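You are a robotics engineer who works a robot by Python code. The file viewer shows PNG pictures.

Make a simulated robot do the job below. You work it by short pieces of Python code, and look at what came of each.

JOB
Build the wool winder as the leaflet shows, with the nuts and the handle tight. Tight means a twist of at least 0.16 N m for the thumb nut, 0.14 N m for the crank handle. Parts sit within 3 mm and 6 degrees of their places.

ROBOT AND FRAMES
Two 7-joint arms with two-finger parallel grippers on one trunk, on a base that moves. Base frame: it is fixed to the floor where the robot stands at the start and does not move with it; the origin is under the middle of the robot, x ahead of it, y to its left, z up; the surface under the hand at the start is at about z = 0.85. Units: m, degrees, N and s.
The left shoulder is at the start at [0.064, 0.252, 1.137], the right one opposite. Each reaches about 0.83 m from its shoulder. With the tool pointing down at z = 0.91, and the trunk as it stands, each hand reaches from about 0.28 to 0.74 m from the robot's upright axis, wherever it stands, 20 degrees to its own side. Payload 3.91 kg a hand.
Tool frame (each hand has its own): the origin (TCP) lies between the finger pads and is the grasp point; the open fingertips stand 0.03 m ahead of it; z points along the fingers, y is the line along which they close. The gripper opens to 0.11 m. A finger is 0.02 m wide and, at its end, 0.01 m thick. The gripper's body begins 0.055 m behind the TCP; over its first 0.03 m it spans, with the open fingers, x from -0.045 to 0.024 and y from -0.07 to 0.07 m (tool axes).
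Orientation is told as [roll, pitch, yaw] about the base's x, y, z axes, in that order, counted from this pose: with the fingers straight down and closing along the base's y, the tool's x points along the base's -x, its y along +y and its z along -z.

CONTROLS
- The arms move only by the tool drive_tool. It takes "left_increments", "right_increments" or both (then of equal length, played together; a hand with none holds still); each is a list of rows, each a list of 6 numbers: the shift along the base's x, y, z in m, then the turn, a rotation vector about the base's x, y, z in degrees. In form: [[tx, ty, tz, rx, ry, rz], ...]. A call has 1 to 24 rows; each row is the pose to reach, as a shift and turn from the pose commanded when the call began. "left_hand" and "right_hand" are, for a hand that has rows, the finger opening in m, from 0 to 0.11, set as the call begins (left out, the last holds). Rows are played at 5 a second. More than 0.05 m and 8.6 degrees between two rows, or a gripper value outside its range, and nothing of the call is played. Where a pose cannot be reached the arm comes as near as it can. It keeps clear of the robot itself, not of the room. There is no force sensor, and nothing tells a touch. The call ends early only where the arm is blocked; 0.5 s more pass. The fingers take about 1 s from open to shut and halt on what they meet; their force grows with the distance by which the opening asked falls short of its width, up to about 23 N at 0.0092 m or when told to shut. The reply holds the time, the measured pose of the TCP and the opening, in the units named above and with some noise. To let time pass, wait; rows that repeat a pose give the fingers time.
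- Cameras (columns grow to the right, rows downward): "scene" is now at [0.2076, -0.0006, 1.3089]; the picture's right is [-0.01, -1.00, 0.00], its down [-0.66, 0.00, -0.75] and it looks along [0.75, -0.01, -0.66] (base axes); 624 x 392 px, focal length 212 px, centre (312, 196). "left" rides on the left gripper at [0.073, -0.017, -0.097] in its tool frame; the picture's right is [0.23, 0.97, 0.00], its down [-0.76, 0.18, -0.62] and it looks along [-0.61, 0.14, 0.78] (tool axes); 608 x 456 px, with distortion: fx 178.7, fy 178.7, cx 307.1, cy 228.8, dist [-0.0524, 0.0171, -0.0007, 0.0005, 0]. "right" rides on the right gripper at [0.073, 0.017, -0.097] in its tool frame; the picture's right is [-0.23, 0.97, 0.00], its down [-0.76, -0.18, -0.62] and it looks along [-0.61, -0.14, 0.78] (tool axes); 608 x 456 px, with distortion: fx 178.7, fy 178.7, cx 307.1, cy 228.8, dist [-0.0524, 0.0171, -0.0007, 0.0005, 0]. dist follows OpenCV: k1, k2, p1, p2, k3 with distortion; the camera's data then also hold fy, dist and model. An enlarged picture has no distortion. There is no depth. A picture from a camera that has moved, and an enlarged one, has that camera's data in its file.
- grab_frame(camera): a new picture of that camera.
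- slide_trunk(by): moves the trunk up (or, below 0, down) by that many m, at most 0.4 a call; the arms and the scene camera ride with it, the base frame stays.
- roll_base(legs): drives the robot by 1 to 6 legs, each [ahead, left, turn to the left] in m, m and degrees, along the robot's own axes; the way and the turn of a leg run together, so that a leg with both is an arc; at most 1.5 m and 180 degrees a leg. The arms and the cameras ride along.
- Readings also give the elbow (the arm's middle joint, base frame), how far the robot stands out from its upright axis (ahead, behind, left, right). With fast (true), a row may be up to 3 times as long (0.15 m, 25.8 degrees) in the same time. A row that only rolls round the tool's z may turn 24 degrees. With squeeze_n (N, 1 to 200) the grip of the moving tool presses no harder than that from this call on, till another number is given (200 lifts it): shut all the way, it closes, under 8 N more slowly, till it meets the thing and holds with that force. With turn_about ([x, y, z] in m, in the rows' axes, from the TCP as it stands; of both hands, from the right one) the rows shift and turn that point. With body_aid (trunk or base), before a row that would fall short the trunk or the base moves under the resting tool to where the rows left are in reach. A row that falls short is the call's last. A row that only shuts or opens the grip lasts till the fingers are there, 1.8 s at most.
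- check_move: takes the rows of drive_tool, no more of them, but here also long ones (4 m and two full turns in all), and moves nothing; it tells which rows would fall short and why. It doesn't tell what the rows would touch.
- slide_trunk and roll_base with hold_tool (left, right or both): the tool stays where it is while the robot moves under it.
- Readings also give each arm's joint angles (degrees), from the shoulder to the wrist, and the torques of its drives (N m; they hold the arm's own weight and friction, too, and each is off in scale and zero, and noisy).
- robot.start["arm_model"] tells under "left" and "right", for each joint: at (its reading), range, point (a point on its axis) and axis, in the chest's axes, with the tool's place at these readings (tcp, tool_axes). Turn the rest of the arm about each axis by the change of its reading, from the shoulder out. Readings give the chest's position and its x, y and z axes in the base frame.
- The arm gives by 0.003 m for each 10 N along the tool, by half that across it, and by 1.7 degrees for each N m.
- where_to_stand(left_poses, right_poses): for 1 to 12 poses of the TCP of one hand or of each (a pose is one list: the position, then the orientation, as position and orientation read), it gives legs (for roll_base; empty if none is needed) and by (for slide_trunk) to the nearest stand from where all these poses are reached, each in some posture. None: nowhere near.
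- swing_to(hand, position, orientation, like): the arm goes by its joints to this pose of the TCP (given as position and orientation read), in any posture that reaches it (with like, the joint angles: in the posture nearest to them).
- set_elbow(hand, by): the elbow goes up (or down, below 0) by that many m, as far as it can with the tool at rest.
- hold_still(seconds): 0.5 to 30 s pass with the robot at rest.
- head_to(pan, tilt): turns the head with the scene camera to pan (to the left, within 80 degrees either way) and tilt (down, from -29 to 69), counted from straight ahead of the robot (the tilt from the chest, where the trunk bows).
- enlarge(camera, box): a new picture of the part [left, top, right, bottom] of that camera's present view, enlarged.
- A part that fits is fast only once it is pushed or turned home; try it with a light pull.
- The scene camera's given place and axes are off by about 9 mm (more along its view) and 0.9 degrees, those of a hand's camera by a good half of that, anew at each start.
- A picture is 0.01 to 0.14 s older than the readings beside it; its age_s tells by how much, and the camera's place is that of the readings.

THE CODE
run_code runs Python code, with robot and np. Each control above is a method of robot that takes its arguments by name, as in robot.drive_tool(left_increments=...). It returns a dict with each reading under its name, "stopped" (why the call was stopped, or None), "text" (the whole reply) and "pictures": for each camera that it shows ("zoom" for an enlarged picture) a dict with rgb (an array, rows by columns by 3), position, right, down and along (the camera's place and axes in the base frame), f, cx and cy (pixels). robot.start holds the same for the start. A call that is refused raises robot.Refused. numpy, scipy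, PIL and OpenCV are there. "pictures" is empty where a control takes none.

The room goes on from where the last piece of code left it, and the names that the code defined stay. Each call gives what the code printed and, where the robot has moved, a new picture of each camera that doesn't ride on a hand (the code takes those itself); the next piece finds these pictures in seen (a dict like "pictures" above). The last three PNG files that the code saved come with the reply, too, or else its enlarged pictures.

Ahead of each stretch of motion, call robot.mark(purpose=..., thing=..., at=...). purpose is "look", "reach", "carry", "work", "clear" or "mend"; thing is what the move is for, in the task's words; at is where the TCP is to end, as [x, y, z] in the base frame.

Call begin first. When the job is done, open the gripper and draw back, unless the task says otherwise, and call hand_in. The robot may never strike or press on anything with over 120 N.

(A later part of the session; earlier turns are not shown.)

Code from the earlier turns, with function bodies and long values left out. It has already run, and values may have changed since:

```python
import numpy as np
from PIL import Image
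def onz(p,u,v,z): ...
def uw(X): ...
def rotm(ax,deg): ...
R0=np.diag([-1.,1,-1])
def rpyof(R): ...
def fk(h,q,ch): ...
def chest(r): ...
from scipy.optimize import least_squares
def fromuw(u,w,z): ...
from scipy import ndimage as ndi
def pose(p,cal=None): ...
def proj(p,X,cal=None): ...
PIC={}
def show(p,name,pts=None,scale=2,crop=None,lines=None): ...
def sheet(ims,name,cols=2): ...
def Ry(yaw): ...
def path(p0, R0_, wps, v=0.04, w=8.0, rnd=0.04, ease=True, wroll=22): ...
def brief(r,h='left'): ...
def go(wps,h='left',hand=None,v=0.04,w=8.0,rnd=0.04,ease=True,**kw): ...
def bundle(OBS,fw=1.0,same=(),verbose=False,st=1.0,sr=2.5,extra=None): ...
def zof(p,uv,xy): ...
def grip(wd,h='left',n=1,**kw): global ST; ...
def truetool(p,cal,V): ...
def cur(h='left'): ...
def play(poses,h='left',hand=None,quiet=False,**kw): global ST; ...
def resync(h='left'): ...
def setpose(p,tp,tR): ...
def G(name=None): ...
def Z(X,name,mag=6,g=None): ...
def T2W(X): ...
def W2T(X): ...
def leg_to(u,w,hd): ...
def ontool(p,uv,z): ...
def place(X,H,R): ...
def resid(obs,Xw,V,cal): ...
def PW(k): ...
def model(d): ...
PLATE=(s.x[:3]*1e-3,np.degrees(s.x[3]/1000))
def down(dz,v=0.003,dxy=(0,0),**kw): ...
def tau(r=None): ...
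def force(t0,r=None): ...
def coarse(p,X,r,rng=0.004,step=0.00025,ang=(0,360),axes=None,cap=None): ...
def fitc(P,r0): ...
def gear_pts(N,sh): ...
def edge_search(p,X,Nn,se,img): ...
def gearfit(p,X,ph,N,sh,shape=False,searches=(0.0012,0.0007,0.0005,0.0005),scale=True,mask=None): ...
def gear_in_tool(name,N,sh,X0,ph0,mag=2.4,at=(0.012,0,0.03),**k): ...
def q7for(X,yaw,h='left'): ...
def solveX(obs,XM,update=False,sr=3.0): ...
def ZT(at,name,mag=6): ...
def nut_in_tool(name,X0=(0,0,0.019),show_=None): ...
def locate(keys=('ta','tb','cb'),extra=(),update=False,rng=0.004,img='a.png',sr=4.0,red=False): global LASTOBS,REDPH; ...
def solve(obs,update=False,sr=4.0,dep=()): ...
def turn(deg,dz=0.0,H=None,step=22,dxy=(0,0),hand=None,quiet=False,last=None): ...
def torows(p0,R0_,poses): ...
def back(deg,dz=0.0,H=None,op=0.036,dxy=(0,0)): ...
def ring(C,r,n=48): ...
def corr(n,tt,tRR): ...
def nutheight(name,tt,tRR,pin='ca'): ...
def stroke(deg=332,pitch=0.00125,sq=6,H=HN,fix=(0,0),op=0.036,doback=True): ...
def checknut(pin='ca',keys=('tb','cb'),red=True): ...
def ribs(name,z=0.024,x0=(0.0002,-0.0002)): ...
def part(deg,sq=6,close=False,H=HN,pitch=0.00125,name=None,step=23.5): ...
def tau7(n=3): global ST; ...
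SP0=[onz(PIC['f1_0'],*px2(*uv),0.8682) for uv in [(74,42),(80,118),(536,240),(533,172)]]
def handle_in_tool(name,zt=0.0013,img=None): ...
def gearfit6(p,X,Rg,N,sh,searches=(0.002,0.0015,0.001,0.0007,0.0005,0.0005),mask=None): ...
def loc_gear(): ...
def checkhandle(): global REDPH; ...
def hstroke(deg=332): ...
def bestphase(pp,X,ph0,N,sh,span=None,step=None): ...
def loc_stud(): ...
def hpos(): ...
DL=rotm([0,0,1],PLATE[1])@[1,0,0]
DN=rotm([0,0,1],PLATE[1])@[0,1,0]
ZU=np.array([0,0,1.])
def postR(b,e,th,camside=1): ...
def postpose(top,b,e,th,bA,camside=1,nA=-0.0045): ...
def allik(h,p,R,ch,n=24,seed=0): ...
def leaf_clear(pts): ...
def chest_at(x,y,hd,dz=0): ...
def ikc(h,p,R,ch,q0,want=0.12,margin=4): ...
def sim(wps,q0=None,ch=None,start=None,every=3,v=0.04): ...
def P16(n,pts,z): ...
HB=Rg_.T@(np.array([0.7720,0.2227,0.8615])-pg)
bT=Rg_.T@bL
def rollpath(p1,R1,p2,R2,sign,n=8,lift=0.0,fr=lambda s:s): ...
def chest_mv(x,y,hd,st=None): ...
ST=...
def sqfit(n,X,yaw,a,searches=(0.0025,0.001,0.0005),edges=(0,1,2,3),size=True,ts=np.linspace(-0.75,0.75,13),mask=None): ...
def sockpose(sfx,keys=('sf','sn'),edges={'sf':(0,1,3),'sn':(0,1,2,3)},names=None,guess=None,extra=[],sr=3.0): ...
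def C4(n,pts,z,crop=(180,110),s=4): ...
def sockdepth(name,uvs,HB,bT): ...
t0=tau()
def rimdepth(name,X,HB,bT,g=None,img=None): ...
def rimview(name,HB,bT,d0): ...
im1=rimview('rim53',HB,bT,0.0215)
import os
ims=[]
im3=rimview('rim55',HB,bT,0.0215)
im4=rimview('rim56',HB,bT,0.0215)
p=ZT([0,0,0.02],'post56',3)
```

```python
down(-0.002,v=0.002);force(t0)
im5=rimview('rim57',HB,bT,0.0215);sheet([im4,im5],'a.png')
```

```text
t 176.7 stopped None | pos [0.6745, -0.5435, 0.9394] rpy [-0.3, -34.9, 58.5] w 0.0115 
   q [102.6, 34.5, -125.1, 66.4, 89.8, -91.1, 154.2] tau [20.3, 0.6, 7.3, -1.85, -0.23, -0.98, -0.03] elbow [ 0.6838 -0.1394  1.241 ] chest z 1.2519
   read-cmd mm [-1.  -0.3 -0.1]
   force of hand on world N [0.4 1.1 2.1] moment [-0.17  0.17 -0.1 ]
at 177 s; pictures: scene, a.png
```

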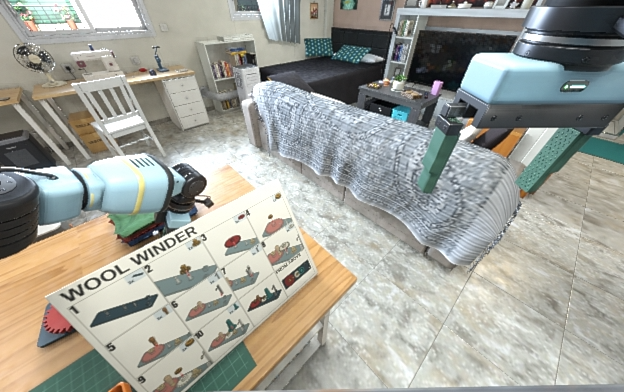

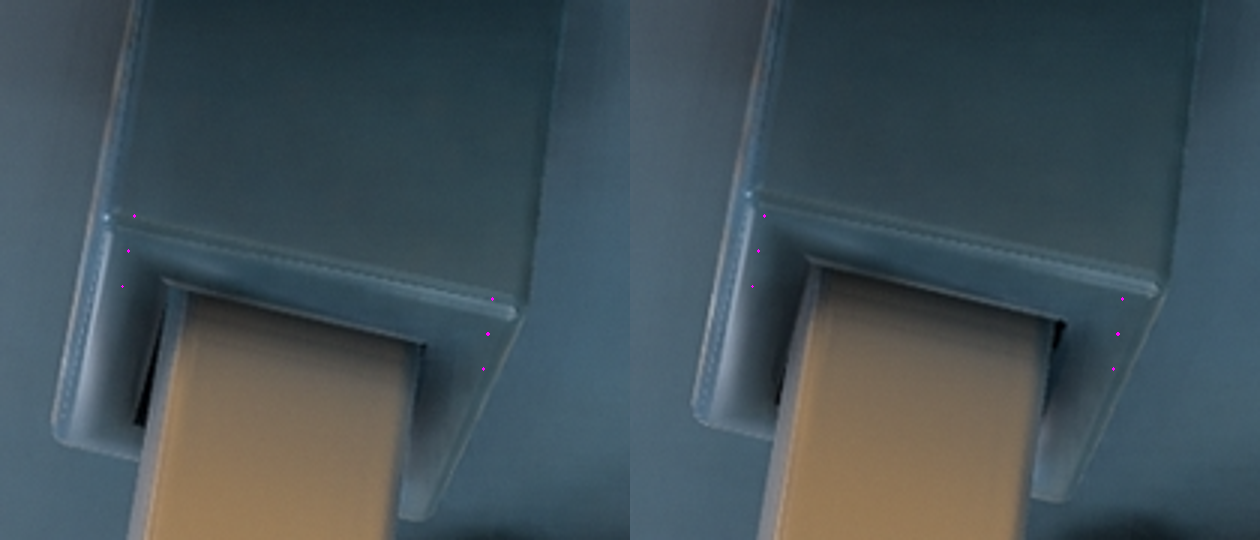

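```python
down(0.0045,v=0.003);force(t0)
im6=rimview('rim58',HB,bT,0.0215)
z=robot.enlarge(camera='scene',box=[130,150,250,250])['pictures']['zoom'];i1=Image.fromarray(z['rgb'].astype(np.uint8));i1=i1.resize((i1.width*2,i1.height*2),Image.BICUBIC);i1.save('a.png');PIC['self58']=z
r_=robot.grab_frame(camera='right')['pictures']['right'];Image.fromarray(r_['rgb'].astype(np.uint8)).resize((1216,912),Image.BICUBIC).save('b.png');sheet([im4,im6],'c.png')
```

```text
t 177.4 stopped None | pos [0.6753, -0.5444, 0.9385] rpy [-0.3, -35.4, 58.7] w 0.0115 
   q [102.1, 34.0, -125.0, 65.6, 89.7, -91.2, 154.2] tau [16.72, -0.37, 6.35, -1.16, 0.19, 0.38, 0.01] elbow [ 0.6838 -0.141   1.2369] chest z 1.2525
   read-cmd mm [-0.2 -1.2  3.5]
   force of hand on world N [ 0.6 -1.5 -7.4] moment [-0.15  0.2  -0.03]
at 177 s; pictures: scene, a.png, b.png, c.png
```

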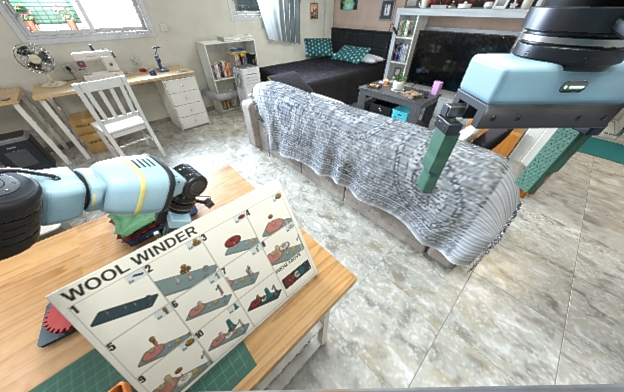

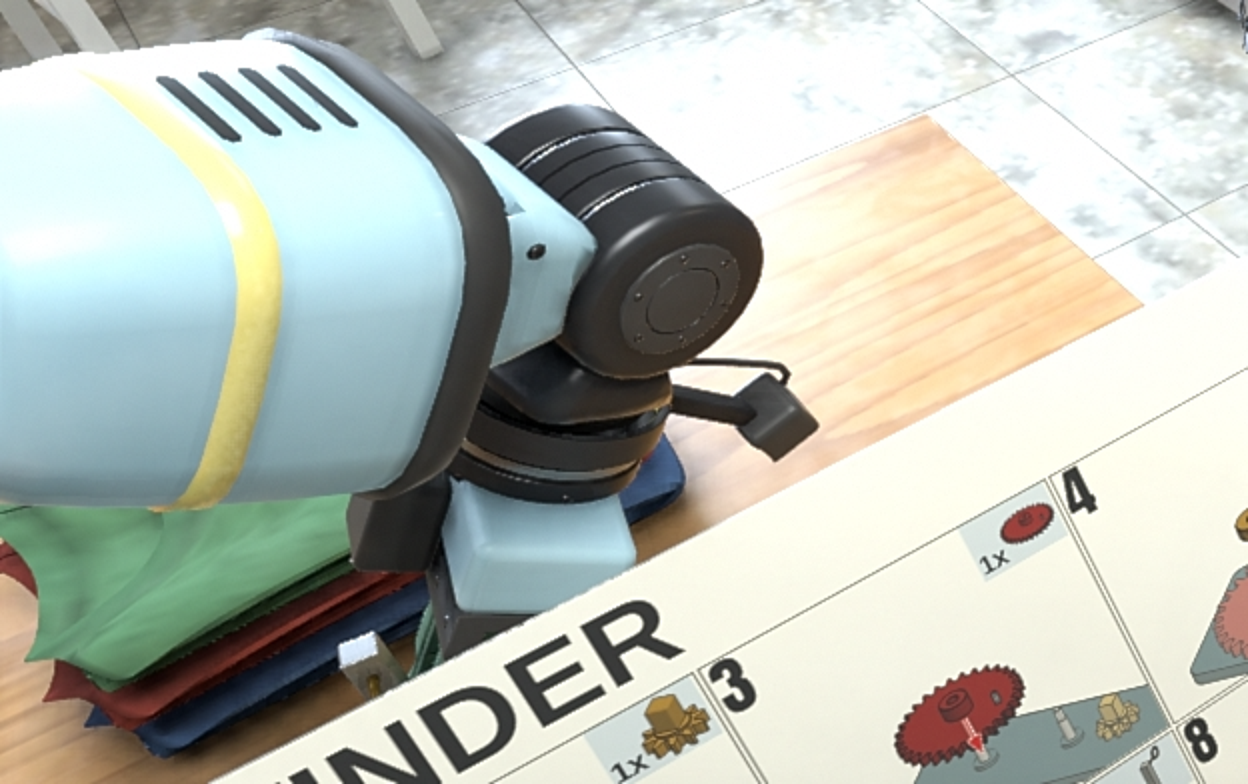

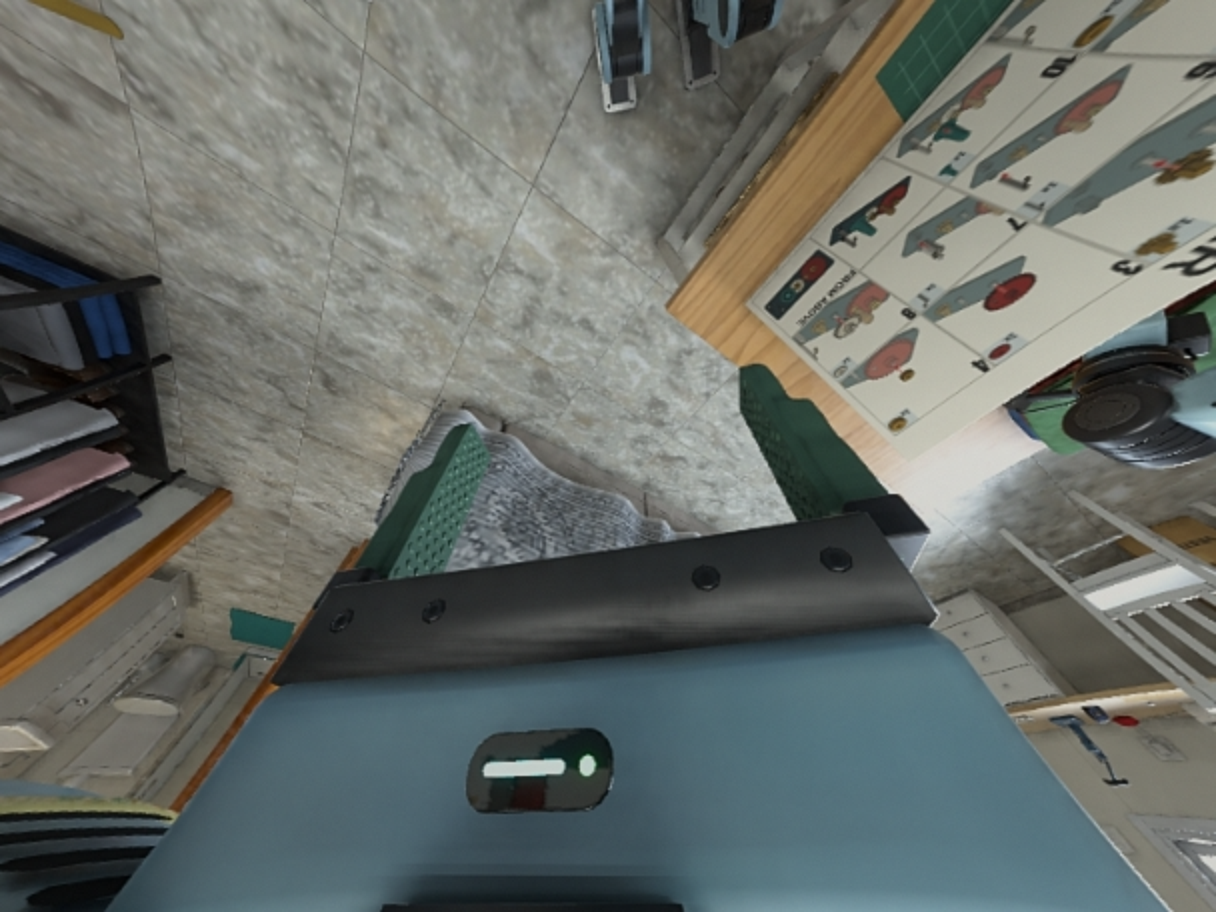

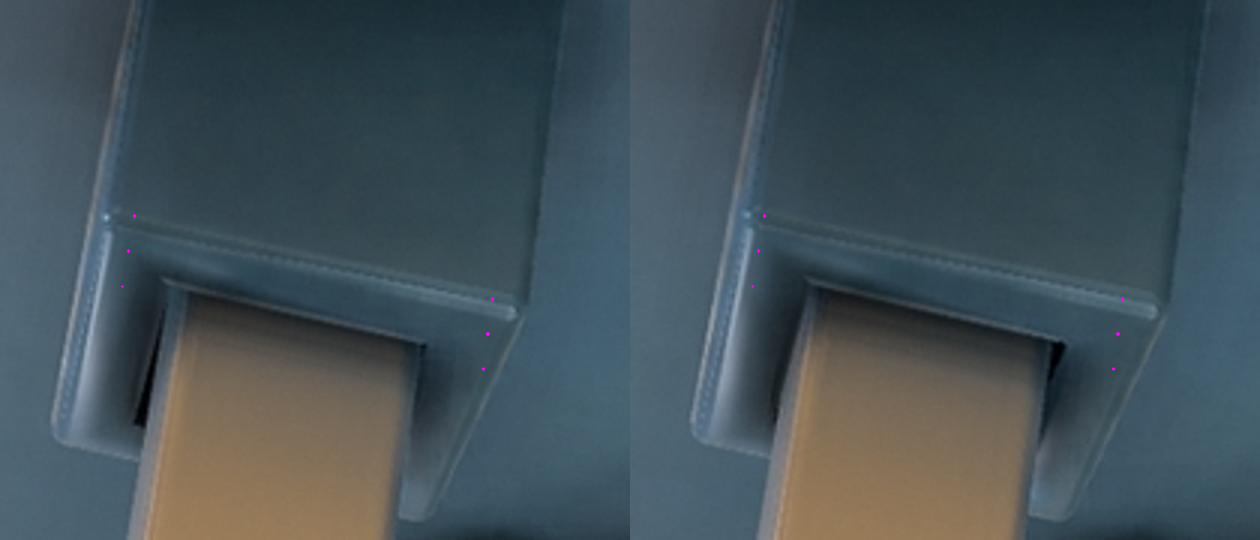

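```python
zs=PIC['self58'];pc,Rc_=np.array(ST['left_position']),cur()[1]
def sc_tool(x,y,yt):
    d=np.array(zs['along'])+(x/2-zs['cx'])/zs['f']*np.array(zs['right'])+(y/2-zs['cy'])/zs['f']*np.array(zs['down']);o=Rc_.T@(np.array(zs['position'])-pc);d=Rc_.T@d
    return (o+d*(yt-o[1])/d[1]).round(4)
print('view dir',Rc_.T@(pc-np.array(zs['position'])))
for nm,x,y,yt in [('posttop',360,648,0),('cam',778,418,-0.017),('cam',765,374,-0.017),('cam',820,425,-0.01),('cam',775,461,-0.005),('cable',785,367,-0.017),('cable',693,361,-0.01),('brk',675,400,-0.01),('box',347,497,-0.02),('box',353,568,0.02),('box',425,572,0.02),('blue',470,610,0.06),('blue',635,560,0.06),('cyl',670,400,0.0),('wrist',680,300,0.045),('wrist',762,262,0.03)]: print(nm,sc_tool(x,y,yt))
print('post top in tool',HB-bT*0.106)
# eye of the long post, seen from the pre-grasp
for n in ('post40','post41'):
    if n in PIC: print(n)
print([k for k in PIC][-60:])
p=PIC['post43'];o,Rr=pose(p)[0],None
nT=np.array([bT[2],0,-bT[0]])
def onpl(p,uv,P0,n):
    o=pose(p)[0];d=onz(p,*uv,o[2]-0.1)-o;return o+d*((P0-o)@n)/(d@n)
X=R0@onpl(p,(713/1.6,610/1.6),R0@HB,R0@nT);print('ring tip',X,(HB-X)@bT)
for uv_ in [(400,275),(383,357),(357,360),(345,420),(300,587),(272,600)]: print(R0@onpl(p,(uv_[0]/1.6,uv_[1]/1.6),R0@np.array([0.009,0,0]),np.array([1.,0,0])))
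```

```text
view dir [ 0.1654 -0.5438  0.4838]
posttop [-0.0264  0.     -0.0168]
cam [ 0.0873 -0.017  -0.1187]
cam [ 0.0764 -0.017  -0.1379]
cam [ 0.1005 -0.01   -0.122 ]
cam [ 0.0871 -0.005  -0.1068]
cable [ 0.0825 -0.017  -0.142 ]
cable [ 0.0476 -0.01   -0.144 ]
brk [ 0.0466 -0.01   -0.1265]
box [-0.039  -0.02   -0.0669]
box [-0.0405  0.02   -0.068 ]
box [-0.0204  0.02   -0.0673]
blue [-0.016   0.06   -0.0843]
blue [ 0.0261  0.06   -0.107 ]
cyl [ 0.0411  0.     -0.1328]
wrist [ 0.0161  0.045  -0.1998]
wrist [ 0.0415  0.03   -0.2101]
post top in tool [-0.0326 -0.     -0.0119]
post41
['hc40', 'tb_L41', 'cb_L41', 'rg_L41', 'hc42', 'hp43', 'hp44', 'hp45', 'tb_L46', 'cb_L46', 'rg_L46', 'hc47', 'hp48', 'ht0', 'hp49', 'rg_L50', 'g40', 'lp40', 'lpend40', 'nutb40', 'ring40', 'cone40', 'conetop40', 'pre41', 'post41', 'at42', 'post42', 'post43', 'post44', 'g44', 'cone44', 'g45', 'g46', 'sf46', 'sn46', 'tc46', 'g47', 'sf47', 'sn47', 'sf48', 'sn48', 'sf49', 'sn49', 'post49', 'sf50', 'post51', 'sf51', 'post52', 'sf52', 'rim53', 'post53', 'rim54', 'post54', 'rim55', 'post55', 'rim56', 'post56', 'rim57', 'rim58', 'self58']
ring tip [-0.0257  0.0461 -0.0021] 0.09398140926069497
[ 0.009  -0.0169  0.0281]
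[ 0.009  -0.0169  0.0036]
[ 0.009  -0.0203  0.0016]
[ 0.009  -0.0199 -0.012 ]
[ 0.009  -0.0203 -0.0396]
[ 0.009  -0.0226 -0.0417]
at 177 s; pictures: none, as the robot has not moved
```

```python
print(SP0)
SPa=np.array(SP0);STop=np.r_[(0.5497+0.5387)/2,(0.0281+0.0284)/2,0.8615];SBot=np.r_[(0.534+0.5456)/2,(-0.0344-0.0358)/2,0.8615]
bS=(SBot-STop)/np.linalg.norm(SBot-STop);eS=np.cross(bS,ZU);print(bS,eS,np.cross(eS,bS),np.linalg.norm(SBot-STop))
THS=47;BAS=0.024
pS,RS=postpose(STop,bS,eS,THS,BAS);pN,RN_=postpose(PW('sn')+[0,0,0.0435],-ZU,DN,THS,BAS)
print(pS,rpyof(RS),pN,rpyof(RN_))
poses_={'sp pick':(pS,RS),'sp place':(pN,RN_),'white pick':(np.array([0.5685,0.11,0.90]),Ry(0)),'pin b':(PW('cb')+[0,0,0.05],Ry(-31)),'nut pick':(np.array([0.82,0.101,0.889]),Ry(0)),'cone pick':(np.array([0.677,0.262,0.96]),Ry(0)),'pin c':(PW('cc')+[0,0,0.11],Ry(-31))}
qn=np.array(ST['left_joint angles'])
for (u_,w_,hd) in [(0.1724,-0.2277,-64.3),(0.175,-0.145,-39),(0.175,-0.145,-45)]:
    x,y,_=fromuw(u_,w_,0);ch=chest_mv(x,y,hd);print('stand',u_,w_,hd,'shoulder',uw(fk('left',qn,ch)[2][1]).round(3))
    for k,(p_,R_) in poses_.items():
        best=None
        for q7 in (-120,0,120):
            q0=np.array([100,60,-110,90,70,-80,q7]);q,e,cl_,pts=ikc('left',p_,R_,ch,q0,want=0.10)
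            if best is None or (e+0.001*np.abs(q-q0)[:6].sum())<best[0]: best=(e+0.001*np.abs(q-q0)[:6].sum(),q,e,cl_,pts)
        _,q,e,cl_,pts=best;print('  ',k,q.round(),round(e,2),round(cl_,3),uw(pts[3]).round(3))
```

```text
[array([ 0.534 , -0.0344,  0.8682]), array([ 0.5456, -0.0358,  0.8682]), array([0.5497, 0.0281, 0.8682]), array([0.5387, 0.0284, 0.8682])]
[-0.0693 -0.9976  0.    ] [-0.9976  0.0693  0.    ] [0. 0. 1.] 0.063502618056266
[0.5436 0.0194 0.8848] [ 0.     47.     86.0269] [ 0.6198 -0.4954  0.92  ] [   0.      -43.     -121.0339]
stand 0.1724 -0.2277 -64.3 shoulder [ 0.36  -0.056  1.249]
   sp pick [  87.  143. -143.   97.  -14.   52. -141.] 2.91 0.262 [0.329 0.275 1.284]
   sp place [  86.   78. -107.   98.  129.  -31.  -68.] 0.0 0.068 [0.65  0.107 1.216]
   white pick [  28.  120. -125.  111.   61.   16.   77.] 0.0 0.261 [0.528 0.201 1.381]
   pin b [ 116.   74. -134.   94.   93.  -60.   52.] 0.01 0.091 [0.662 0.087 1.259]
   nut pick [  96.  112. -131.   54.  122.  -56.   -4.] 0.0 0.256 [0.506 0.245 1.237]
   cone pick [  86.  139. -122.   64.  122.  -59.  -22.] 0.0 0.262 [0.362 0.276 1.292]
   pin c [ 116.   70. -124.   97.   93.  -70.   58.] 0.0 0.094 [0.67  0.068 1.27 ]
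stand 0.175 -0.145 -39 shoulder [0.271 0.091 1.249]
   sp pick [  96.  113. -135.  116.  142.  -31.   74.] 0.0 0.348 [0.269 0.425 1.236]
   sp place [ 77.  25. -82.  61. 111. -52. -63.] 0.01 0.055 [0.583 0.103 1.13 ]
   white pick [  91.  114. -117.  126.   71.  -60.   55.] 0.0 0.38 [0.267 0.425 1.253]
   pin b [  95.   20. -110.   51.  100.  -70.   39.] 0.01 0.064 [0.602 0.066 1.207]
   nut pick [  89.   78. -109.   65.  101.  -62.   24.] 0.0 0.386 [0.462 0.363 1.22 ]
   cone pick [ 102.  117. -108.   93.   88.  -74.   15.] 0.0 0.387 [0.255 0.424 1.236]
   pin c [ 104.   12. -119.   50.  111.  -71.   41.] 0.02 0.067 [0.598 0.024 1.254]
stand 0.175 -0.145 -45 shoulder [0.295 0.079 1.249]
   sp pick [  92.  121. -135.  116.  148.  -31.   65.] 0.0 0.348 [0.283 0.413 1.251]
   sp place [ 76.  35. -81.  71. 109. -49. -58.] 0.0 0.064 [0.606 0.12  1.132]
   white pick [  84.  122. -116.  128.   71.  -54.   55.] 0.0 0.363 [0.281 0.412 1.279]
   pin b [  96.   31. -110.   63.   97.  -69.   45.] 0.0 0.077 [0.627 0.086 1.215]
   nut pick [  92.   88. -115.   70.  102.  -59.   24.] 0.0 0.363 [0.468 0.365 1.231]
   cone pick [  91.  125. -105.   94.   94.  -67.   13.] 0.0 0.363 [0.27  0.412 1.269]
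   pin c [ 105.   24. -115.   62.  105.  -71.   49.] 0.01 0.078 [0.627 0.046 1.259]
at 177 s; pictures: none, as the robot has not moved
```

```python
ch=chest(ST)
for k in ('sp pick','sp place','white pick'):
    print(k)
    for q in sorted(allik('left',*poses_[k],ch,n=30),key=lambda q:q[0]):
        pts=fk('left',q,ch)[2];print('  ',q.round(),uw(pts[3]).round(3),round(leaf_clear(pts),3))
```

```text
sp pick
   [-62.  96. -61.  97.  72.  86. 159.] [0.602 0.174 1.238] 0.22
   [ -62.   11.   61.   97.  -63.   77. -108.] [0.209 0.221 1.138] 0.262
   [ -62.   96.  -61.   97. -108.  -86.  -21.] [0.602 0.174 1.238] 0.22
   [-62.  11.  61.  97. 117. -77.  72.] [0.209 0.221 1.138] 0.262
   [ -56.    8.   67.   97.  -69.   84. -105.] [0.204 0.204 1.108] 0.262
   [ -55.    8.   68.   97.  -71.   85. -105.] [0.204 0.2   1.102] 0.262
   [ -53.    7.   69.   97.  -73.   87. -104.] [0.204 0.194 1.092] 0.262
   [ -38.    4.   83.   97.  -86.  103. -101.] [0.22  0.152 1.028] 0.262
   [ -31.    3.   89.   97.  -92.  111. -101.] [0.237 0.13  1.   ] 0.262
   [ -31.    3.   89.   97.   88. -111.   79.] [0.238 0.131 1.   ] 0.262
   [ -31.    3.   89.   97.   88. -111.   79.] [0.238 0.131 1.   ] 0.262
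   [ -31.    3.   89.   97.   88. -111.   79.] [0.238 0.131 1.   ] 0.262
   [ -31.    3.   89.   97.  -92.  111. -101.] [0.237 0.13  1.   ] 0.262
   [ -31.    3.   89.   97.   88. -111.   79.] [0.238 0.131 1.   ] 0.262
   [ -14.   95. -105.   97. -112.  -82.  -20.] [0.589 0.187 1.254] 0.23
   [  -5.   96. -113.   97. -113.  -81.  -19.] [0.587 0.189 1.257] 0.232
   [  31.   99. -143.   97.   61.   75.  164.] [0.567 0.205 1.274] 0.244
   [  89.   81.  143.   97. -104.  -92.  -23.] [0.614 0.159 1.218] 0.207
   [115.  84. 121.  97.  72.  87. 158.] [0.603 0.173 1.236] 0.219
   [151.  85.  89.  97.  69.  83. 160.] [0.594 0.183 1.249] 0.227
   [166.  85.  75.  97.  68.  82. 160.] [0.59  0.187 1.254] 0.23
   [166.  85.  75.  97.  68.  82. 160.] [0.59  0.187 1.254] 0.23
sp place
   [-62. 109.  32.  99. -25.  24.  92.] [0.666 0.078 1.262] 0.067
   [ 13.  50.  -0.  99. -96.  70. 126.] [0.566 0.098 1.036] 0.061
   [ 13.  51.  -1.  99. -95.  69. 127.] [0.569 0.101 1.04 ] 0.062
   [ 13.  43.   6.  99.  78. -78. -55.] [0.55  0.077 1.009] 0.056
   [ 14.  57.  -8.  99. -90.  62. 127.] [0.583 0.114 1.068] 0.064
   [ 14.  58.  -9.  99.  91. -62. -53.] [0.585 0.115 1.072] 0.065
   [ 15.  36.  11.  99.  73. -85. -56.] [0.537 0.054 0.988] 0.049
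   [ 16.  33.  14.  99.  70. -88. -58.] [0.53  0.039 0.977] 0.044
   [  17.   28.   18.   99. -114.   94.  120.] [0.52  0.016 0.964] 0.034
   [ 24.  70. -30.  99. -77.  48. 125.] [0.615 0.126 1.133] 0.067
   [  26.   10.   34.   99. -134.  111.  108.] [ 0.494 -0.081  0.944] -0.027
   [ 59.  78. -75.  99. -61.  36. 118.] [0.64  0.117 1.19 ] 0.068
   [  81.   78. -101.   99.  -54.   32.  113.] [0.648 0.109 1.211] 0.068
   [  81.   78. -101.   99.  -53.   32.  113.] [0.648 0.109 1.212] 0.068
   [109.   1. 135.  99. 106.  84.  20.] [ 0.614 -0.271  1.278] 0.021
   [ 115.   73. -143.   99.  -30.   25.   96.] [0.663 0.084 1.255] 0.068
   [ 115.   73. -143.   99.  -30.   24.   96.] [0.663 0.084 1.255] 0.068
   [ 115.    7.  143.   99.  -81.  -75. -162.] [ 0.633 -0.24   1.307] 0.036
   [ 115.    7.  143.   99.  -81.  -74. -162.] [ 0.633 -0.24   1.307] 0.036
   [115.   7. 143.  99.  99.  75.  18.] [ 0.633 -0.24   1.307] 0.035
white pick
   [ -62.  112.  -71.  111.  -83.  -55. -116.] [0.653 0.102 1.27 ] 0.188
   [ -55.  112.  -76.  111.  -85.  -52. -116.] [0.648 0.11  1.282] 0.197
   [ -43.    6.   83.  111.   55. -100.    1.] [0.217 0.173 1.052] 0.262
   [ -32.    5.   91.  111.   45. -110.   -8.] [0.244 0.141 1.006] 0.262
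   [ -30.    5.   92.  111.   44. -111.   -9.] [0.249 0.137 1.   ] 0.262
   [ -30.    5.   92.  111.   44. -111.   -9.] [0.249 0.137 1.   ] 0.262
   [  12.  115. -118.  111.   76.   25.   67.] [0.566 0.179 1.366] 0.254
   [  35.  123. -128.  111. -134.  -12.  -90.] [0.506 0.211 1.386] 0.262
   [  37.  123. -129.  111.   41.   11.   94.] [0.501 0.214 1.387] 0.262
   [  37.   32.  129.  111.  -44. -111.  -89.] [0.572 0.012 1.   ] 0.077
   [  40.  125. -130.  111.   25.   10.  108.] [0.487 0.22  1.388] 0.262
   [  41.  126. -130.  111. -160.   -9.  -67.] [0.483 0.221 1.389] 0.262
   [  65.  139. -131.  111.  -73.   22. -167.] [0.377 0.254 1.371] 0.262
   [  90.   62.  124.  111.  -76.  -69. -113.] [0.667 0.069 1.209] 0.144
   [ 99.  64. 120. 111. 102.  64.  66.] [0.665 0.08  1.23 ] 0.16
   [ 103.   65.  118.  111.  -79.  -62. -114.] [0.662 0.086 1.241] 0.167
   [ 116.   67.  110.  111.  -82.  -56. -115.] [0.655 0.1   1.266] 0.185
   [117.  67. 110. 111.  97.  55.  65.] [0.654 0.101 1.268] 0.187
   [118.  68. 109. 111.  97.  55.  64.] [0.654 0.102 1.269] 0.188
   [ 120.   68.  107.  111.  -83.  -54. -116.] [0.652 0.105 1.274] 0.192
   [ 144.   69.   92.  111.  -89.  -45. -117.] [0.632 0.128 1.309] 0.216
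   [ 154.   69.   86.  111.  -91.  -41. -116.] [0.622 0.137 1.322] 0.225
   [ 166.   69.   77.  111.  -94.  -36. -116.] [0.608 0.15  1.337] 0.236
   [166.  69.  77. 111.  86.  36.  64.] [0.608 0.15  1.337] 0.236
   [166.  69.  78. 111.  86.  36.  64.] [0.608 0.15  1.337] 0.236
at 177 s; pictures: none, as the robot has not moved
```

```python
pc,Rc_=cur();p1=pc+[0,0,0.003];p2=p1-Rc_[:,2]*0.04;p3=p2+[0,0,0.062]
robot.mark(purpose='clear',thing='long yarn guide post',at=p3.tolist())
play([(pc+[0,0,0.002],Rc_),(p1,Rc_),(p1,Rc_)]+path(p1,Rc_,[(p2,Rc_),(p3,Rc_)],v=0.025,rnd=0.02),hand=0.026)
pts=fk('left',ST['left_joint angles'],chest(ST))[2];print(uw(pts[3]),leaf_clear(pts))
g=G('g59');show(g,'a.png',scale=1.6)
p=Z(PW('sf')+[0,0,0.045]-DN*0.01,'lp59',2.2,g);show(p,'b.png',scale=1.6)
for k in ('sf','sn'): Z(PW(k),k+'59',6,g)
```

```text
t 179.5 stopped None | pos [0.6628, -0.5626, 1.0333] rpy [-0.1, -34.9, 58.6] w 0.0264 
   q [110.8, 34.9, -120.7, 69.2, 91.5, -101.5, 153.1] tau [19.35, -0.69, 7.77, -1.8, -0.13, -0.73, 0.0] elbow [ 0.6824 -0.1377  1.2838] chest z 1.2519
   read-cmd mm [-0.8  0.2  0.5]
[ 0.6819 -0.1357  1.2844] 0.1023413404228545
at 180 s; pictures: scene, a.png, b.png
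```

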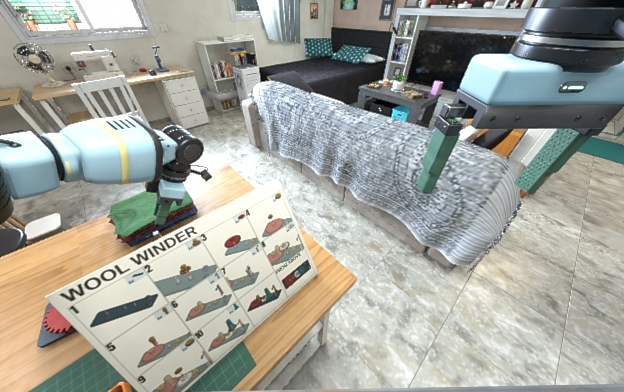

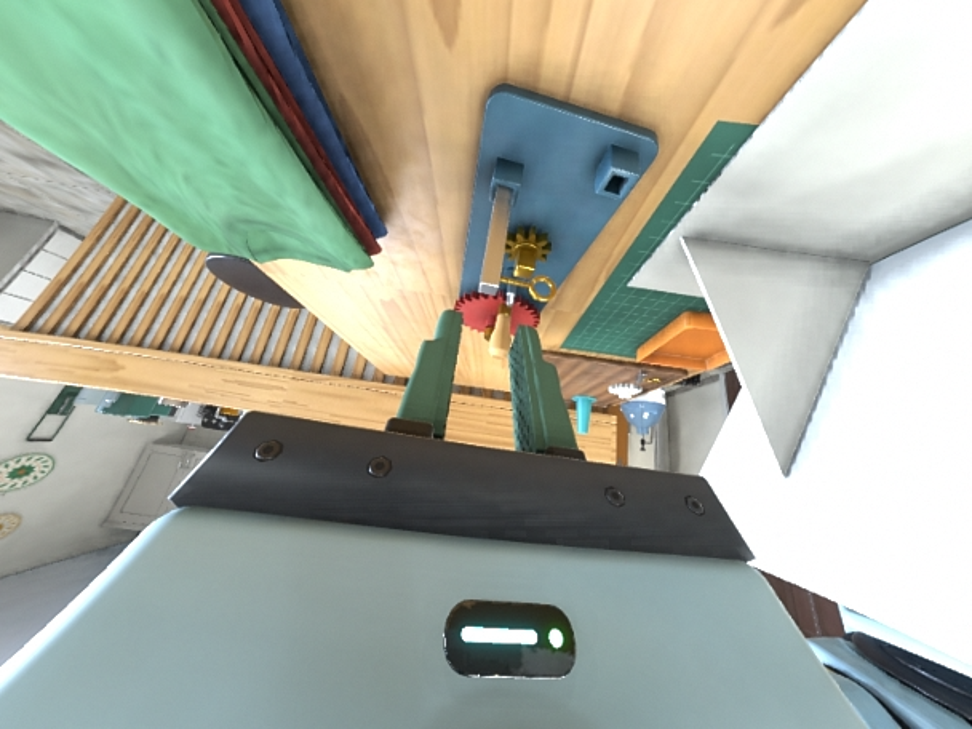

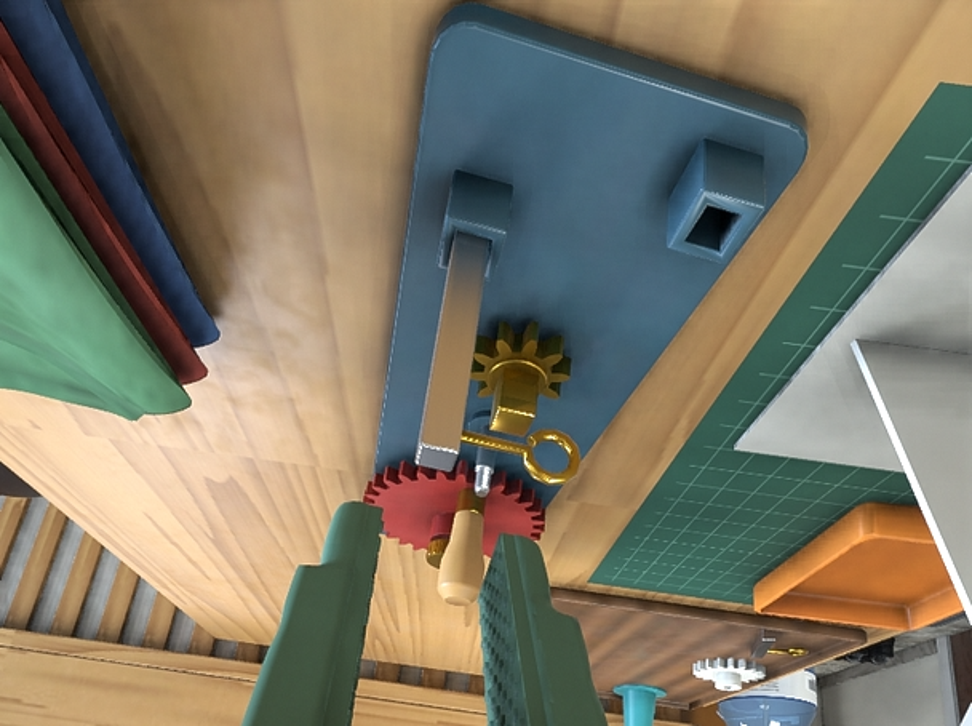

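```python
F,obs=sockpose('59',keys=('sn',),guess={'sn':PW('sn')+DL*0.001});tt,tRR=solve(obs,sr=0.5)
p=corr('lp59',tt,tRR);Mi=rotm([0,0,1],-PLATE[1])
for nm,x,y,off in [('ringtip',580,462,0),('ringbottom',556,429,0),('ringtop',548,485,0),('top fl',418,446,0.006),('top fr',459,452,0.006)]:
    X=onpl(p,(x/1.6,y/1.6),PW('sf')+DL*off,DL);print(nm,(Mi@(X-PLATE[0])).round(4),X[2].round(4))
for nm,x,y in [('prop foot',853,341),('foot corner',735,447),('foot edge',972,150)]: print(nm,uw(onz(p,x/1.6,y/1.6,0.858)).round(3))
robot.mark(purpose='reach',thing='short yarn guide post',at=pS.tolist())
lg=leg_to(0.175,-0.145,-41);print(lg)
ST=robot.roll_base(legs=[lg]);brief(ST,'left');print(ST['robot x, y, heading'],uw(np.r_[ST['robot x, y, heading'][:2],0]));resync()
pre=pS-RS[:,2]*0.03+[0,0,0.03]
for sg in (1,-1):
    Wp=rollpath(*cur(),pre+[0,0,0.02],RS,sg,lift=0.02);sim(Wp)
```

```text
square [ 0.6082 -0.5173  0.8854] yaw -120.62 size 12.58 n 32/52
seen-cmd mm [-0.25  0.65  1.56] deg [ 0.  0. -0.] res [0.05, 0.06, 0.05, 0.06]
ringtip [ 0.216  -0.0084  0.0908] 0.9579
ringbottom [0.216  0.0005 0.0808] 0.9479
ringtop [0.216  0.0014 0.1014] 0.9686
top fl [0.222  0.0432 0.1019] 0.969
top fr [0.222  0.031  0.1008] 0.968
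prop foot [ 0.664 -0.212  0.858]
foot corner [ 0.678 -0.132  0.858]
foot edge [ 0.676 -0.287  0.858]
[-0.04271623699806793, 0.07179637451398224, 23.400000000000006]
t 181.5 stopped None | pos [0.7633, -0.2324, 1.0338] rpy [-0.1, -34.9, 81.7] w 0.0264 
   q [110.8, 34.8, -120.7, 69.1, 91.5, -101.5, 153.1] tau [18.92, -0.23, 7.75, -1.69, -0.17, -0.61, 0.03] elbow [0.6102 0.1427 1.285 ] chest z 1.2533
[0.1176, -0.1942, -41.1] [ 0.177  -0.1423  0.    ]
sync [ 0.7627 -0.2334  1.0337] [ -0.12 -34.93  81.78]
swing 81.85333050660921 roll 354.30737918629706
0 [0.79  0.046 1.033] [ 111.   37. -120.   73.   91. -100.  147.] 0.0 elbow [0.606 0.156 1.288] wrist [ 0.809 -0.057  1.192] leaf 0.143
3 [0.77  0.058 1.032] [ 114.   45. -119.   84.   91.  -96.  126.] 0.0 elbow [0.594 0.197 1.293] wrist [ 0.783 -0.029  1.201] leaf 0.139
6 [0.749 0.071 1.031] [ 115.   52. -119.   92.   90.  -93.  104.] 0.0 elbow [0.578 0.235 1.293] wrist [ 0.759 -0.     1.207] leaf 0.141
9 [0.729 0.083 1.029] [ 116.   59. -118.  100.   89.  -90.   81.] 0.0 elbow [0.558 0.271 1.289] wrist [0.734 0.03  1.211] leaf 0.15
12 [0.709 0.096 1.026] [ 117.   66. -118.  107.   88.  -86.   58.] 0.0 elbow [0.534 0.304 1.283] wrist [0.708 0.059 1.213] leaf 0.163
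15 [0.688 0.108 1.023] [ 118.   73. -117.  113.   87.  -83.   32.] 0.0 elbow [0.506 0.334 1.273] wrist [0.685 0.09  1.212] leaf 0.18
18 [0.668 0.121 1.019] [ 119.   81. -117.  118.   85.  -79.    7.] 0.0 elbow [0.473 0.361 1.261] wrist [0.658 0.12  1.209] leaf 0.198
21 [0.648 0.133 1.014] [ 119.   88. -117.  122.   86.  -76.  -21.] 0.0 elbow [0.438 0.383 1.248] wrist [0.637 0.151 1.203] leaf 0.219
24 [0.627 0.146 1.008] [ 119.   96. -118.  126.   85.  -72.  -49.] 0.0 elbow [0.396 0.401 1.233] wrist [0.609 0.181 1.194] leaf 0.24
27 [0.607 0.158 1.002] [ 118.  104. -118.  128.   87.  -68.  -80.] 0.0 elbow [0.355 0.413 1.219] wrist [0.586 0.211 1.183] leaf 0.262
30 [0.586 0.171 0.994] [ 117.  112. -119.  130.   89.  -64. -111.] 0.0 elbow [0.31  0.418 1.206] wrist [0.56  0.24  1.169] leaf 0.284
33 [0.566 0.183 0.986] [ 118.  119. -120.  130.   93.  -62. -144.] 0.0 elbow [0.269 0.417 1.194] wrist [0.537 0.269 1.153] leaf 0.306
36 [0.546 0.196 0.977] [ 122.  127. -123.  132.   90.  -64. -168.] 12.5 elbow [0.231 0.408 1.169] wrist [0.51  0.28  1.143] leaf 0.318
39 [0.525 0.209 0.968] [   3.  125.  -65.  127.   42.   29. -135.] 0.0 elbow [0.418 0.345 1.414] wrist [0.488 0.324 1.114] leaf 0.349
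42 [0.505 0.221 0.958] [  12.  120.  -76.  123.   35.   35. -159.] 0.0 elbow [0.394 0.369 1.392] wrist [0.466 0.35  1.092] leaf 0.369
43 [0.498 0.225 0.955] [  14.  119.  -79.  122.   32.   37. -166.] 0.0 elbow [0.388 0.374 1.385] wrist [0.46  0.359 1.085] leaf 0.376
swing 81.85333050660921 roll -5.692620813702936
0 [0.767 0.06  1.032] [ 114.   45. -119.   84.   91.  -96.  159.] 0.0 elbow [0.593 0.201 1.292] wrist [ 0.783 -0.024  1.201] leaf 0.14
3 [0.677 0.115 1.021] [ 118.   77. -116.  115.   87.  -81.  162.] 0.0 elbow [0.49  0.349 1.266] wrist [0.673 0.106 1.211] leaf 0.19
6 [0.588 0.17  0.995] [ 117.  111. -118.  129.   90.  -65.  143.] 0.0 elbow [0.316 0.418 1.209] wrist [0.564 0.239 1.17 ] leaf 0.283
9 [0.498 0.225 0.955] [ 121.  141. -126.  122.  111.  -65.  101.] 0.0 elbow [0.158 0.381 1.147] wrist [0.46  0.359 1.085] leaf 0.376
at 182 s; pictures: scene, a.png
```

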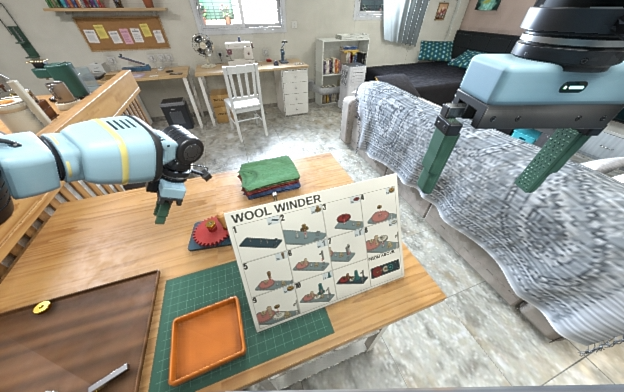

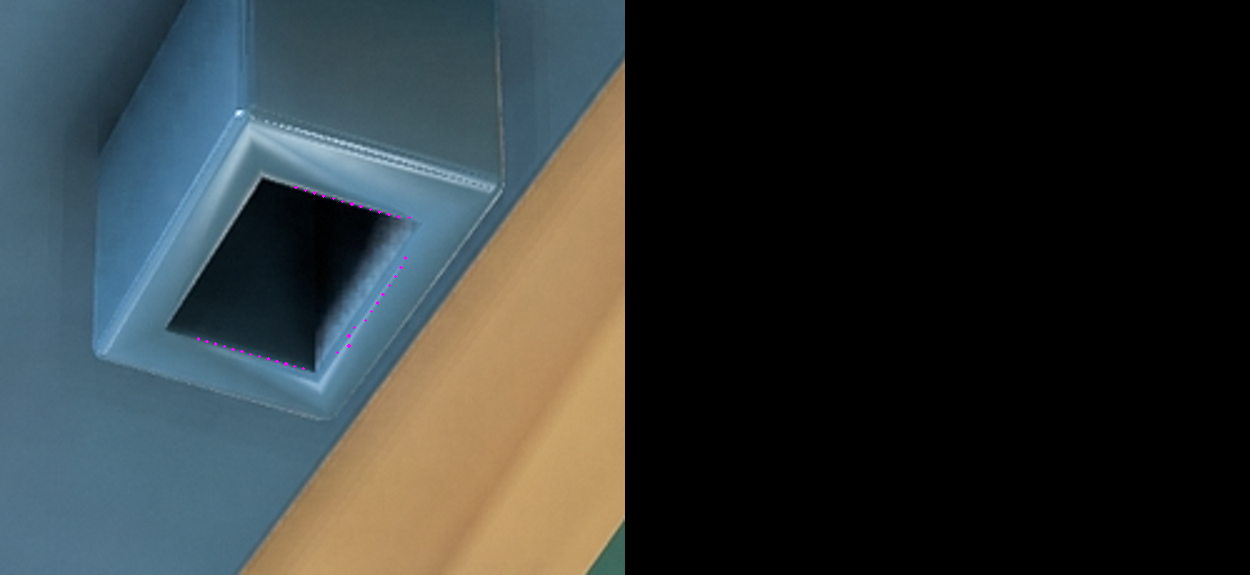

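```python
Wp=rollpath(*cur(),pre,RS,-1,lift=0.03)
Wp=[(p_,R_@rotm([0,0,1],10*np.sin(np.pi*(i+1)/len(Wp)))) for i,(p_,R_) in enumerate(Wp)]
p0,R0_=cur();ps=path(p0,R0_,Wp,0.04,8.0,0.02)
txt=robot.check_move(left_increments=torows(p0,R0_,ps))['text'];print(len(ps),txt)
if 'every row is in reach' in txt:
    play(ps,hand=0.034)
    g=G('g60');show(g,'a.png',scale=1.6)
    p=Z((STop+SBot)/2,'sp60',3.5,g);show(p,'b.png',scale=1.6,pts=proj(p,SPa))
```

```text
swing 81.85333050660921 roll -5.692620813702936
12 every row is in reach
t 184.4 stopped None | pos [0.5456, 0.0392, 0.9363] rpy [-0.3, 47.3, 85.8] w 0.0343 
   q [115.1, 136.2, -128.6, 120.2, 116.1, -56.6, 95.2] tau [-3.34, -2.0, 8.15, 1.9, 0.45, 0.06, 0.07] elbow [0.1723 0.3932 1.1719] chest z 1.2503
   read-cmd mm [ 0.5 -2.1  1.1]
at 184 s; pictures: scene, a.png, b.png
```

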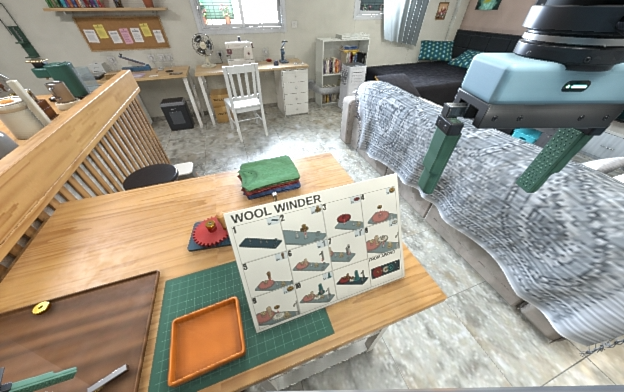

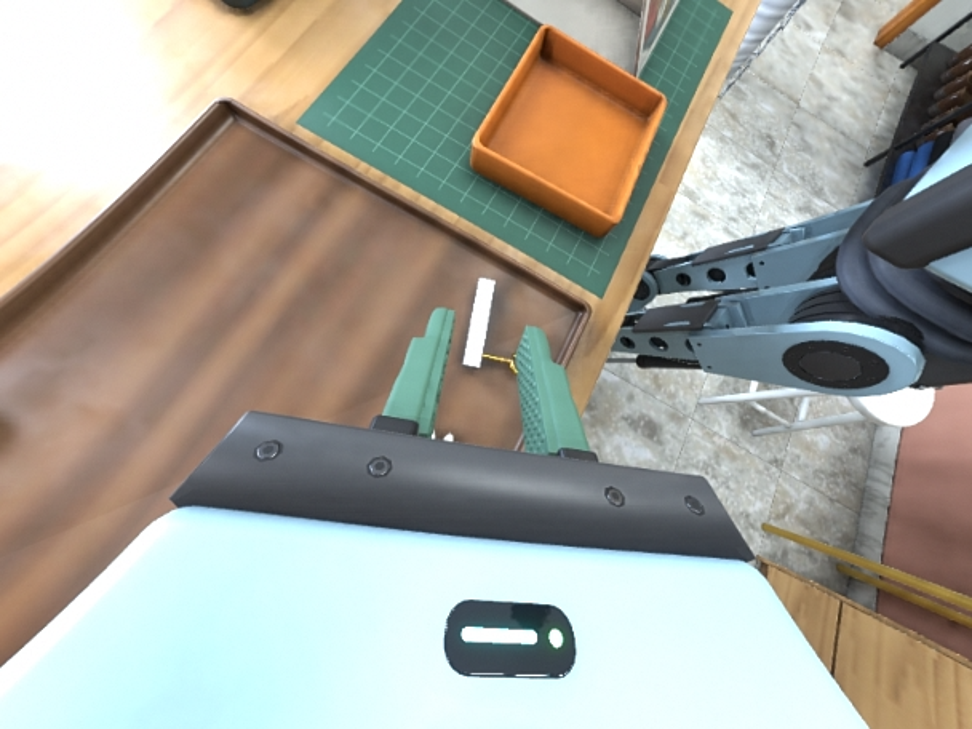

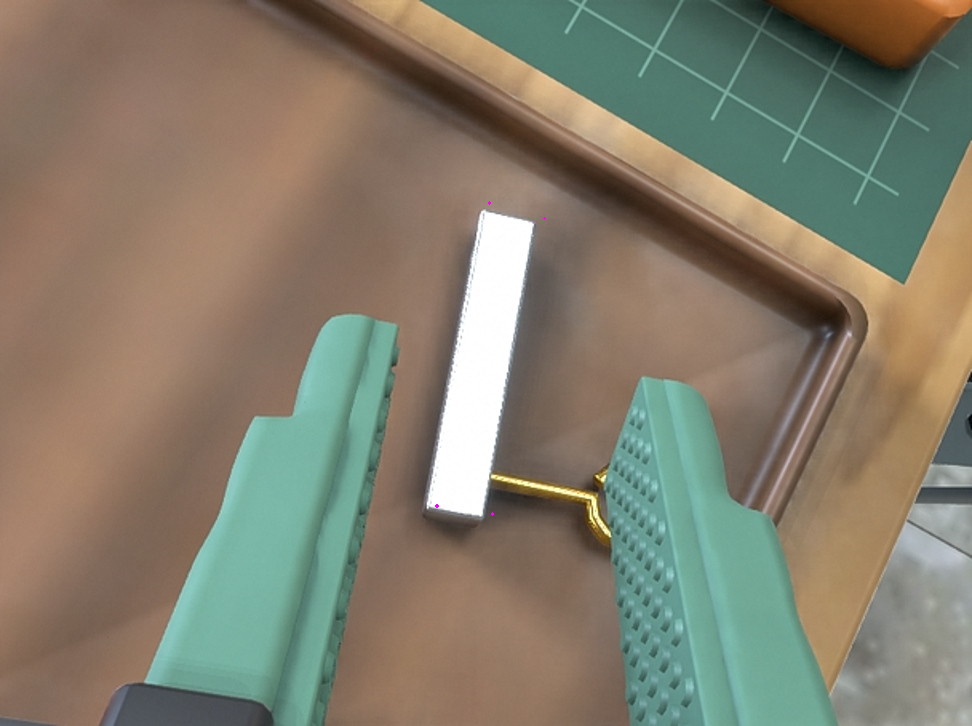

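```python
def rectfit(n,C,b,L,Wd,searches=(0.002,0.0008,0.0004),ends=(1,-1)):
    p=PIC[n];img=ndi.gaussian_filter(p['rgb'].astype(float),(0.6,0.6,0));x=np.r_[C[0]*1e3,C[1]*1e3,np.degrees(np.arctan2(b[1],b[0])),L*1e3,Wd*1e3]
    def mod(x):
        M=rotm([0,0,1],x[2]);P=[];N=[];c=np.r_[x[:2]*1e-3,C[2]]
        for s in (1,-1):
            for t in np.linspace(-0.9,0.9,25): P.append(c+M@[t*x[3]/2e3,s*x[4]/2e3,0]);N.append(s*M[:,1])
        for s in ends:
            for t in np.linspace(-0.7,0.7,9): P.append(c+M@[s*x[3]/2e3,t*x[4]/2e3,0]);N.append(s*M[:,0])
        return np.array(P),np.array(N)
    for se in searches:
        P,N=mod(x);d,ok=edge_search(p,P,N,se,img);E=P+d[:,None]*N
        def f(y):
            P2,N2=mod(y);return np.r_[((E-P2)*N2).sum(1)[ok]*1e3,(y-x)*0.02]
        x=least_squares(f,x,loss='cauchy',f_scale=0.1).x
    print('rect',x.round(2));return x,proj(p,E[ok])
p=Z((STop+SBot)/2+[0.0015,0.0015,0.006],'sp60z',5.5,g)
for z in (0.866,0.8675): x,pts=rectfit('sp60z',np.r_[(STop+SBot)[:2]/2+[0.0017,0.0015],z],bS,0.0635,0.011)
show(p,'b.png',scale=2,pts=pts)
```

```text
rect [543.65  -2.98 -94.22  63.16  11.03]
rect [543.79  -2.5  -94.22  62.66  10.94]
at 184 s; pictures: b.png
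```

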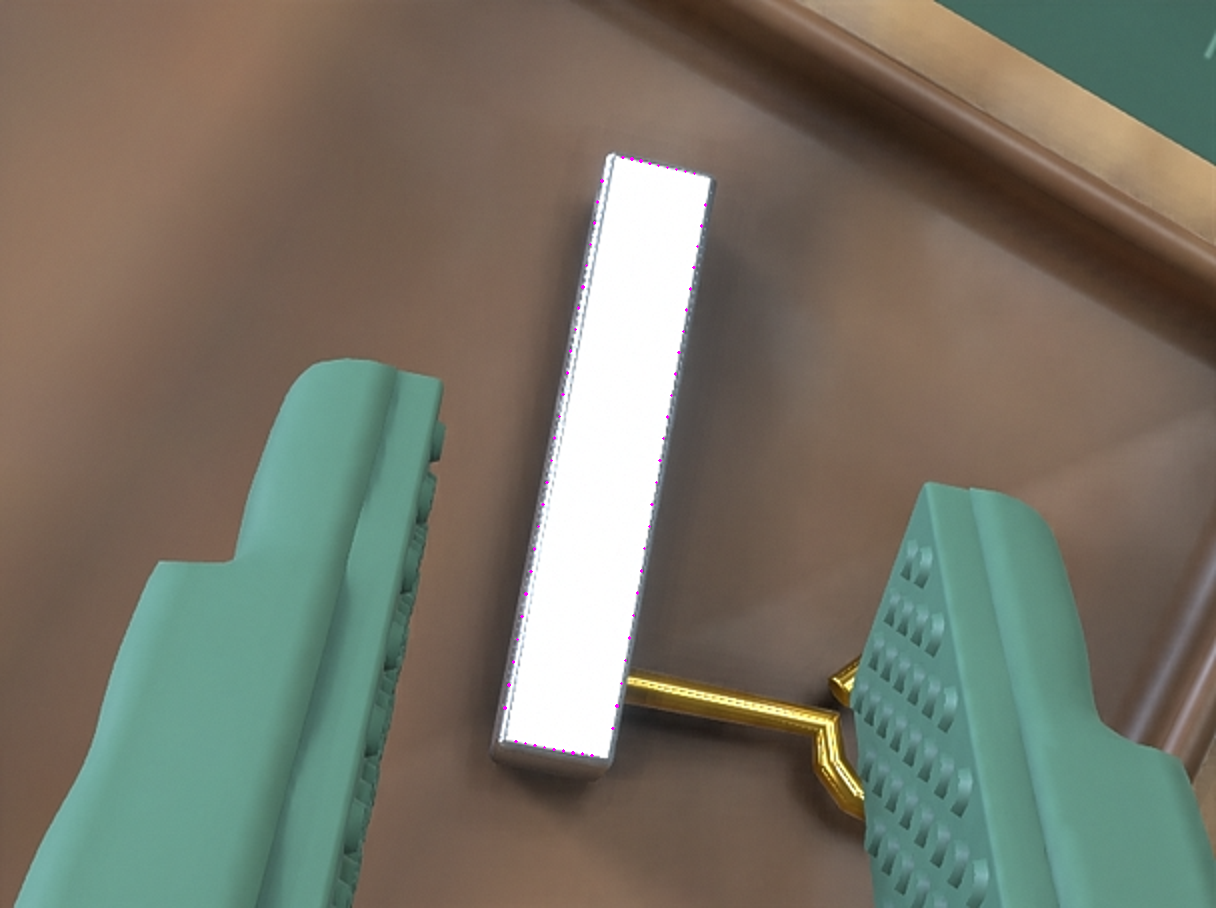

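```python
bS=np.array([np.cos(np.radians(-94.22)),np.sin(np.radians(-94.22)),0]);eS=np.cross(bS,ZU);CS_=np.array([0.5438,-0.0028,0.8605]);STop=CS_-bS*0.032
pS,RS=postpose(STop,bS,eS,THS,BAS,nA=-0.004)
t0=tau();go([(pS+[0,0,0.004],RS)],hand=0.028,v=0.02);force(t0);t0=tau()
g=G('g61');show(g,'a.png',scale=1.6);p=Z(CS_+[0,0,0.006],'sp61z',4,g)
for z in (0.865,0.866,0.8675):
    rectfit('sp60z',np.r_[CS_[:2],z],bS,0.063,0.011);x,pts=rectfit('sp61z',np.r_[CS_[:2],z],bS,0.063,0.011)
show(p,'b.png',scale=2,pts=pts)
```

```text
t 186.1 stopped None | pos [0.5448, 0.0195, 0.8874] rpy [0.3, 47.0, 86.3] w 0.0281 
   q [117.1, 129.8, -140.4, 116.4, 116.2, -46.7, 92.0] tau [-2.93, -2.5, 7.54, 2.14, 0.42, 0.22, 0.06] elbow [0.2055 0.4055 1.1689] chest z 1.2526
   read-cmd mm [-0.7 -0.8 -0.9]
   force of hand on world N [ 0.9 -3.1 -3.2] moment [-0.02  0.03 -0.04]
rect [543.56  -3.3  -94.22  63.49  11.09]
rect [544.53  -3.21 -94.45  62.82  11.13]
rect [543.65  -2.98 -94.22  63.16  11.03]
rect [544.64  -3.17 -94.46  62.85  11.08]
rect [543.79  -2.5  -94.22  62.66  10.94]
rect [544.67  -4.62 -94.42  62.94  10.96]
at 186 s; pictures: scene, a.png, b.png
```

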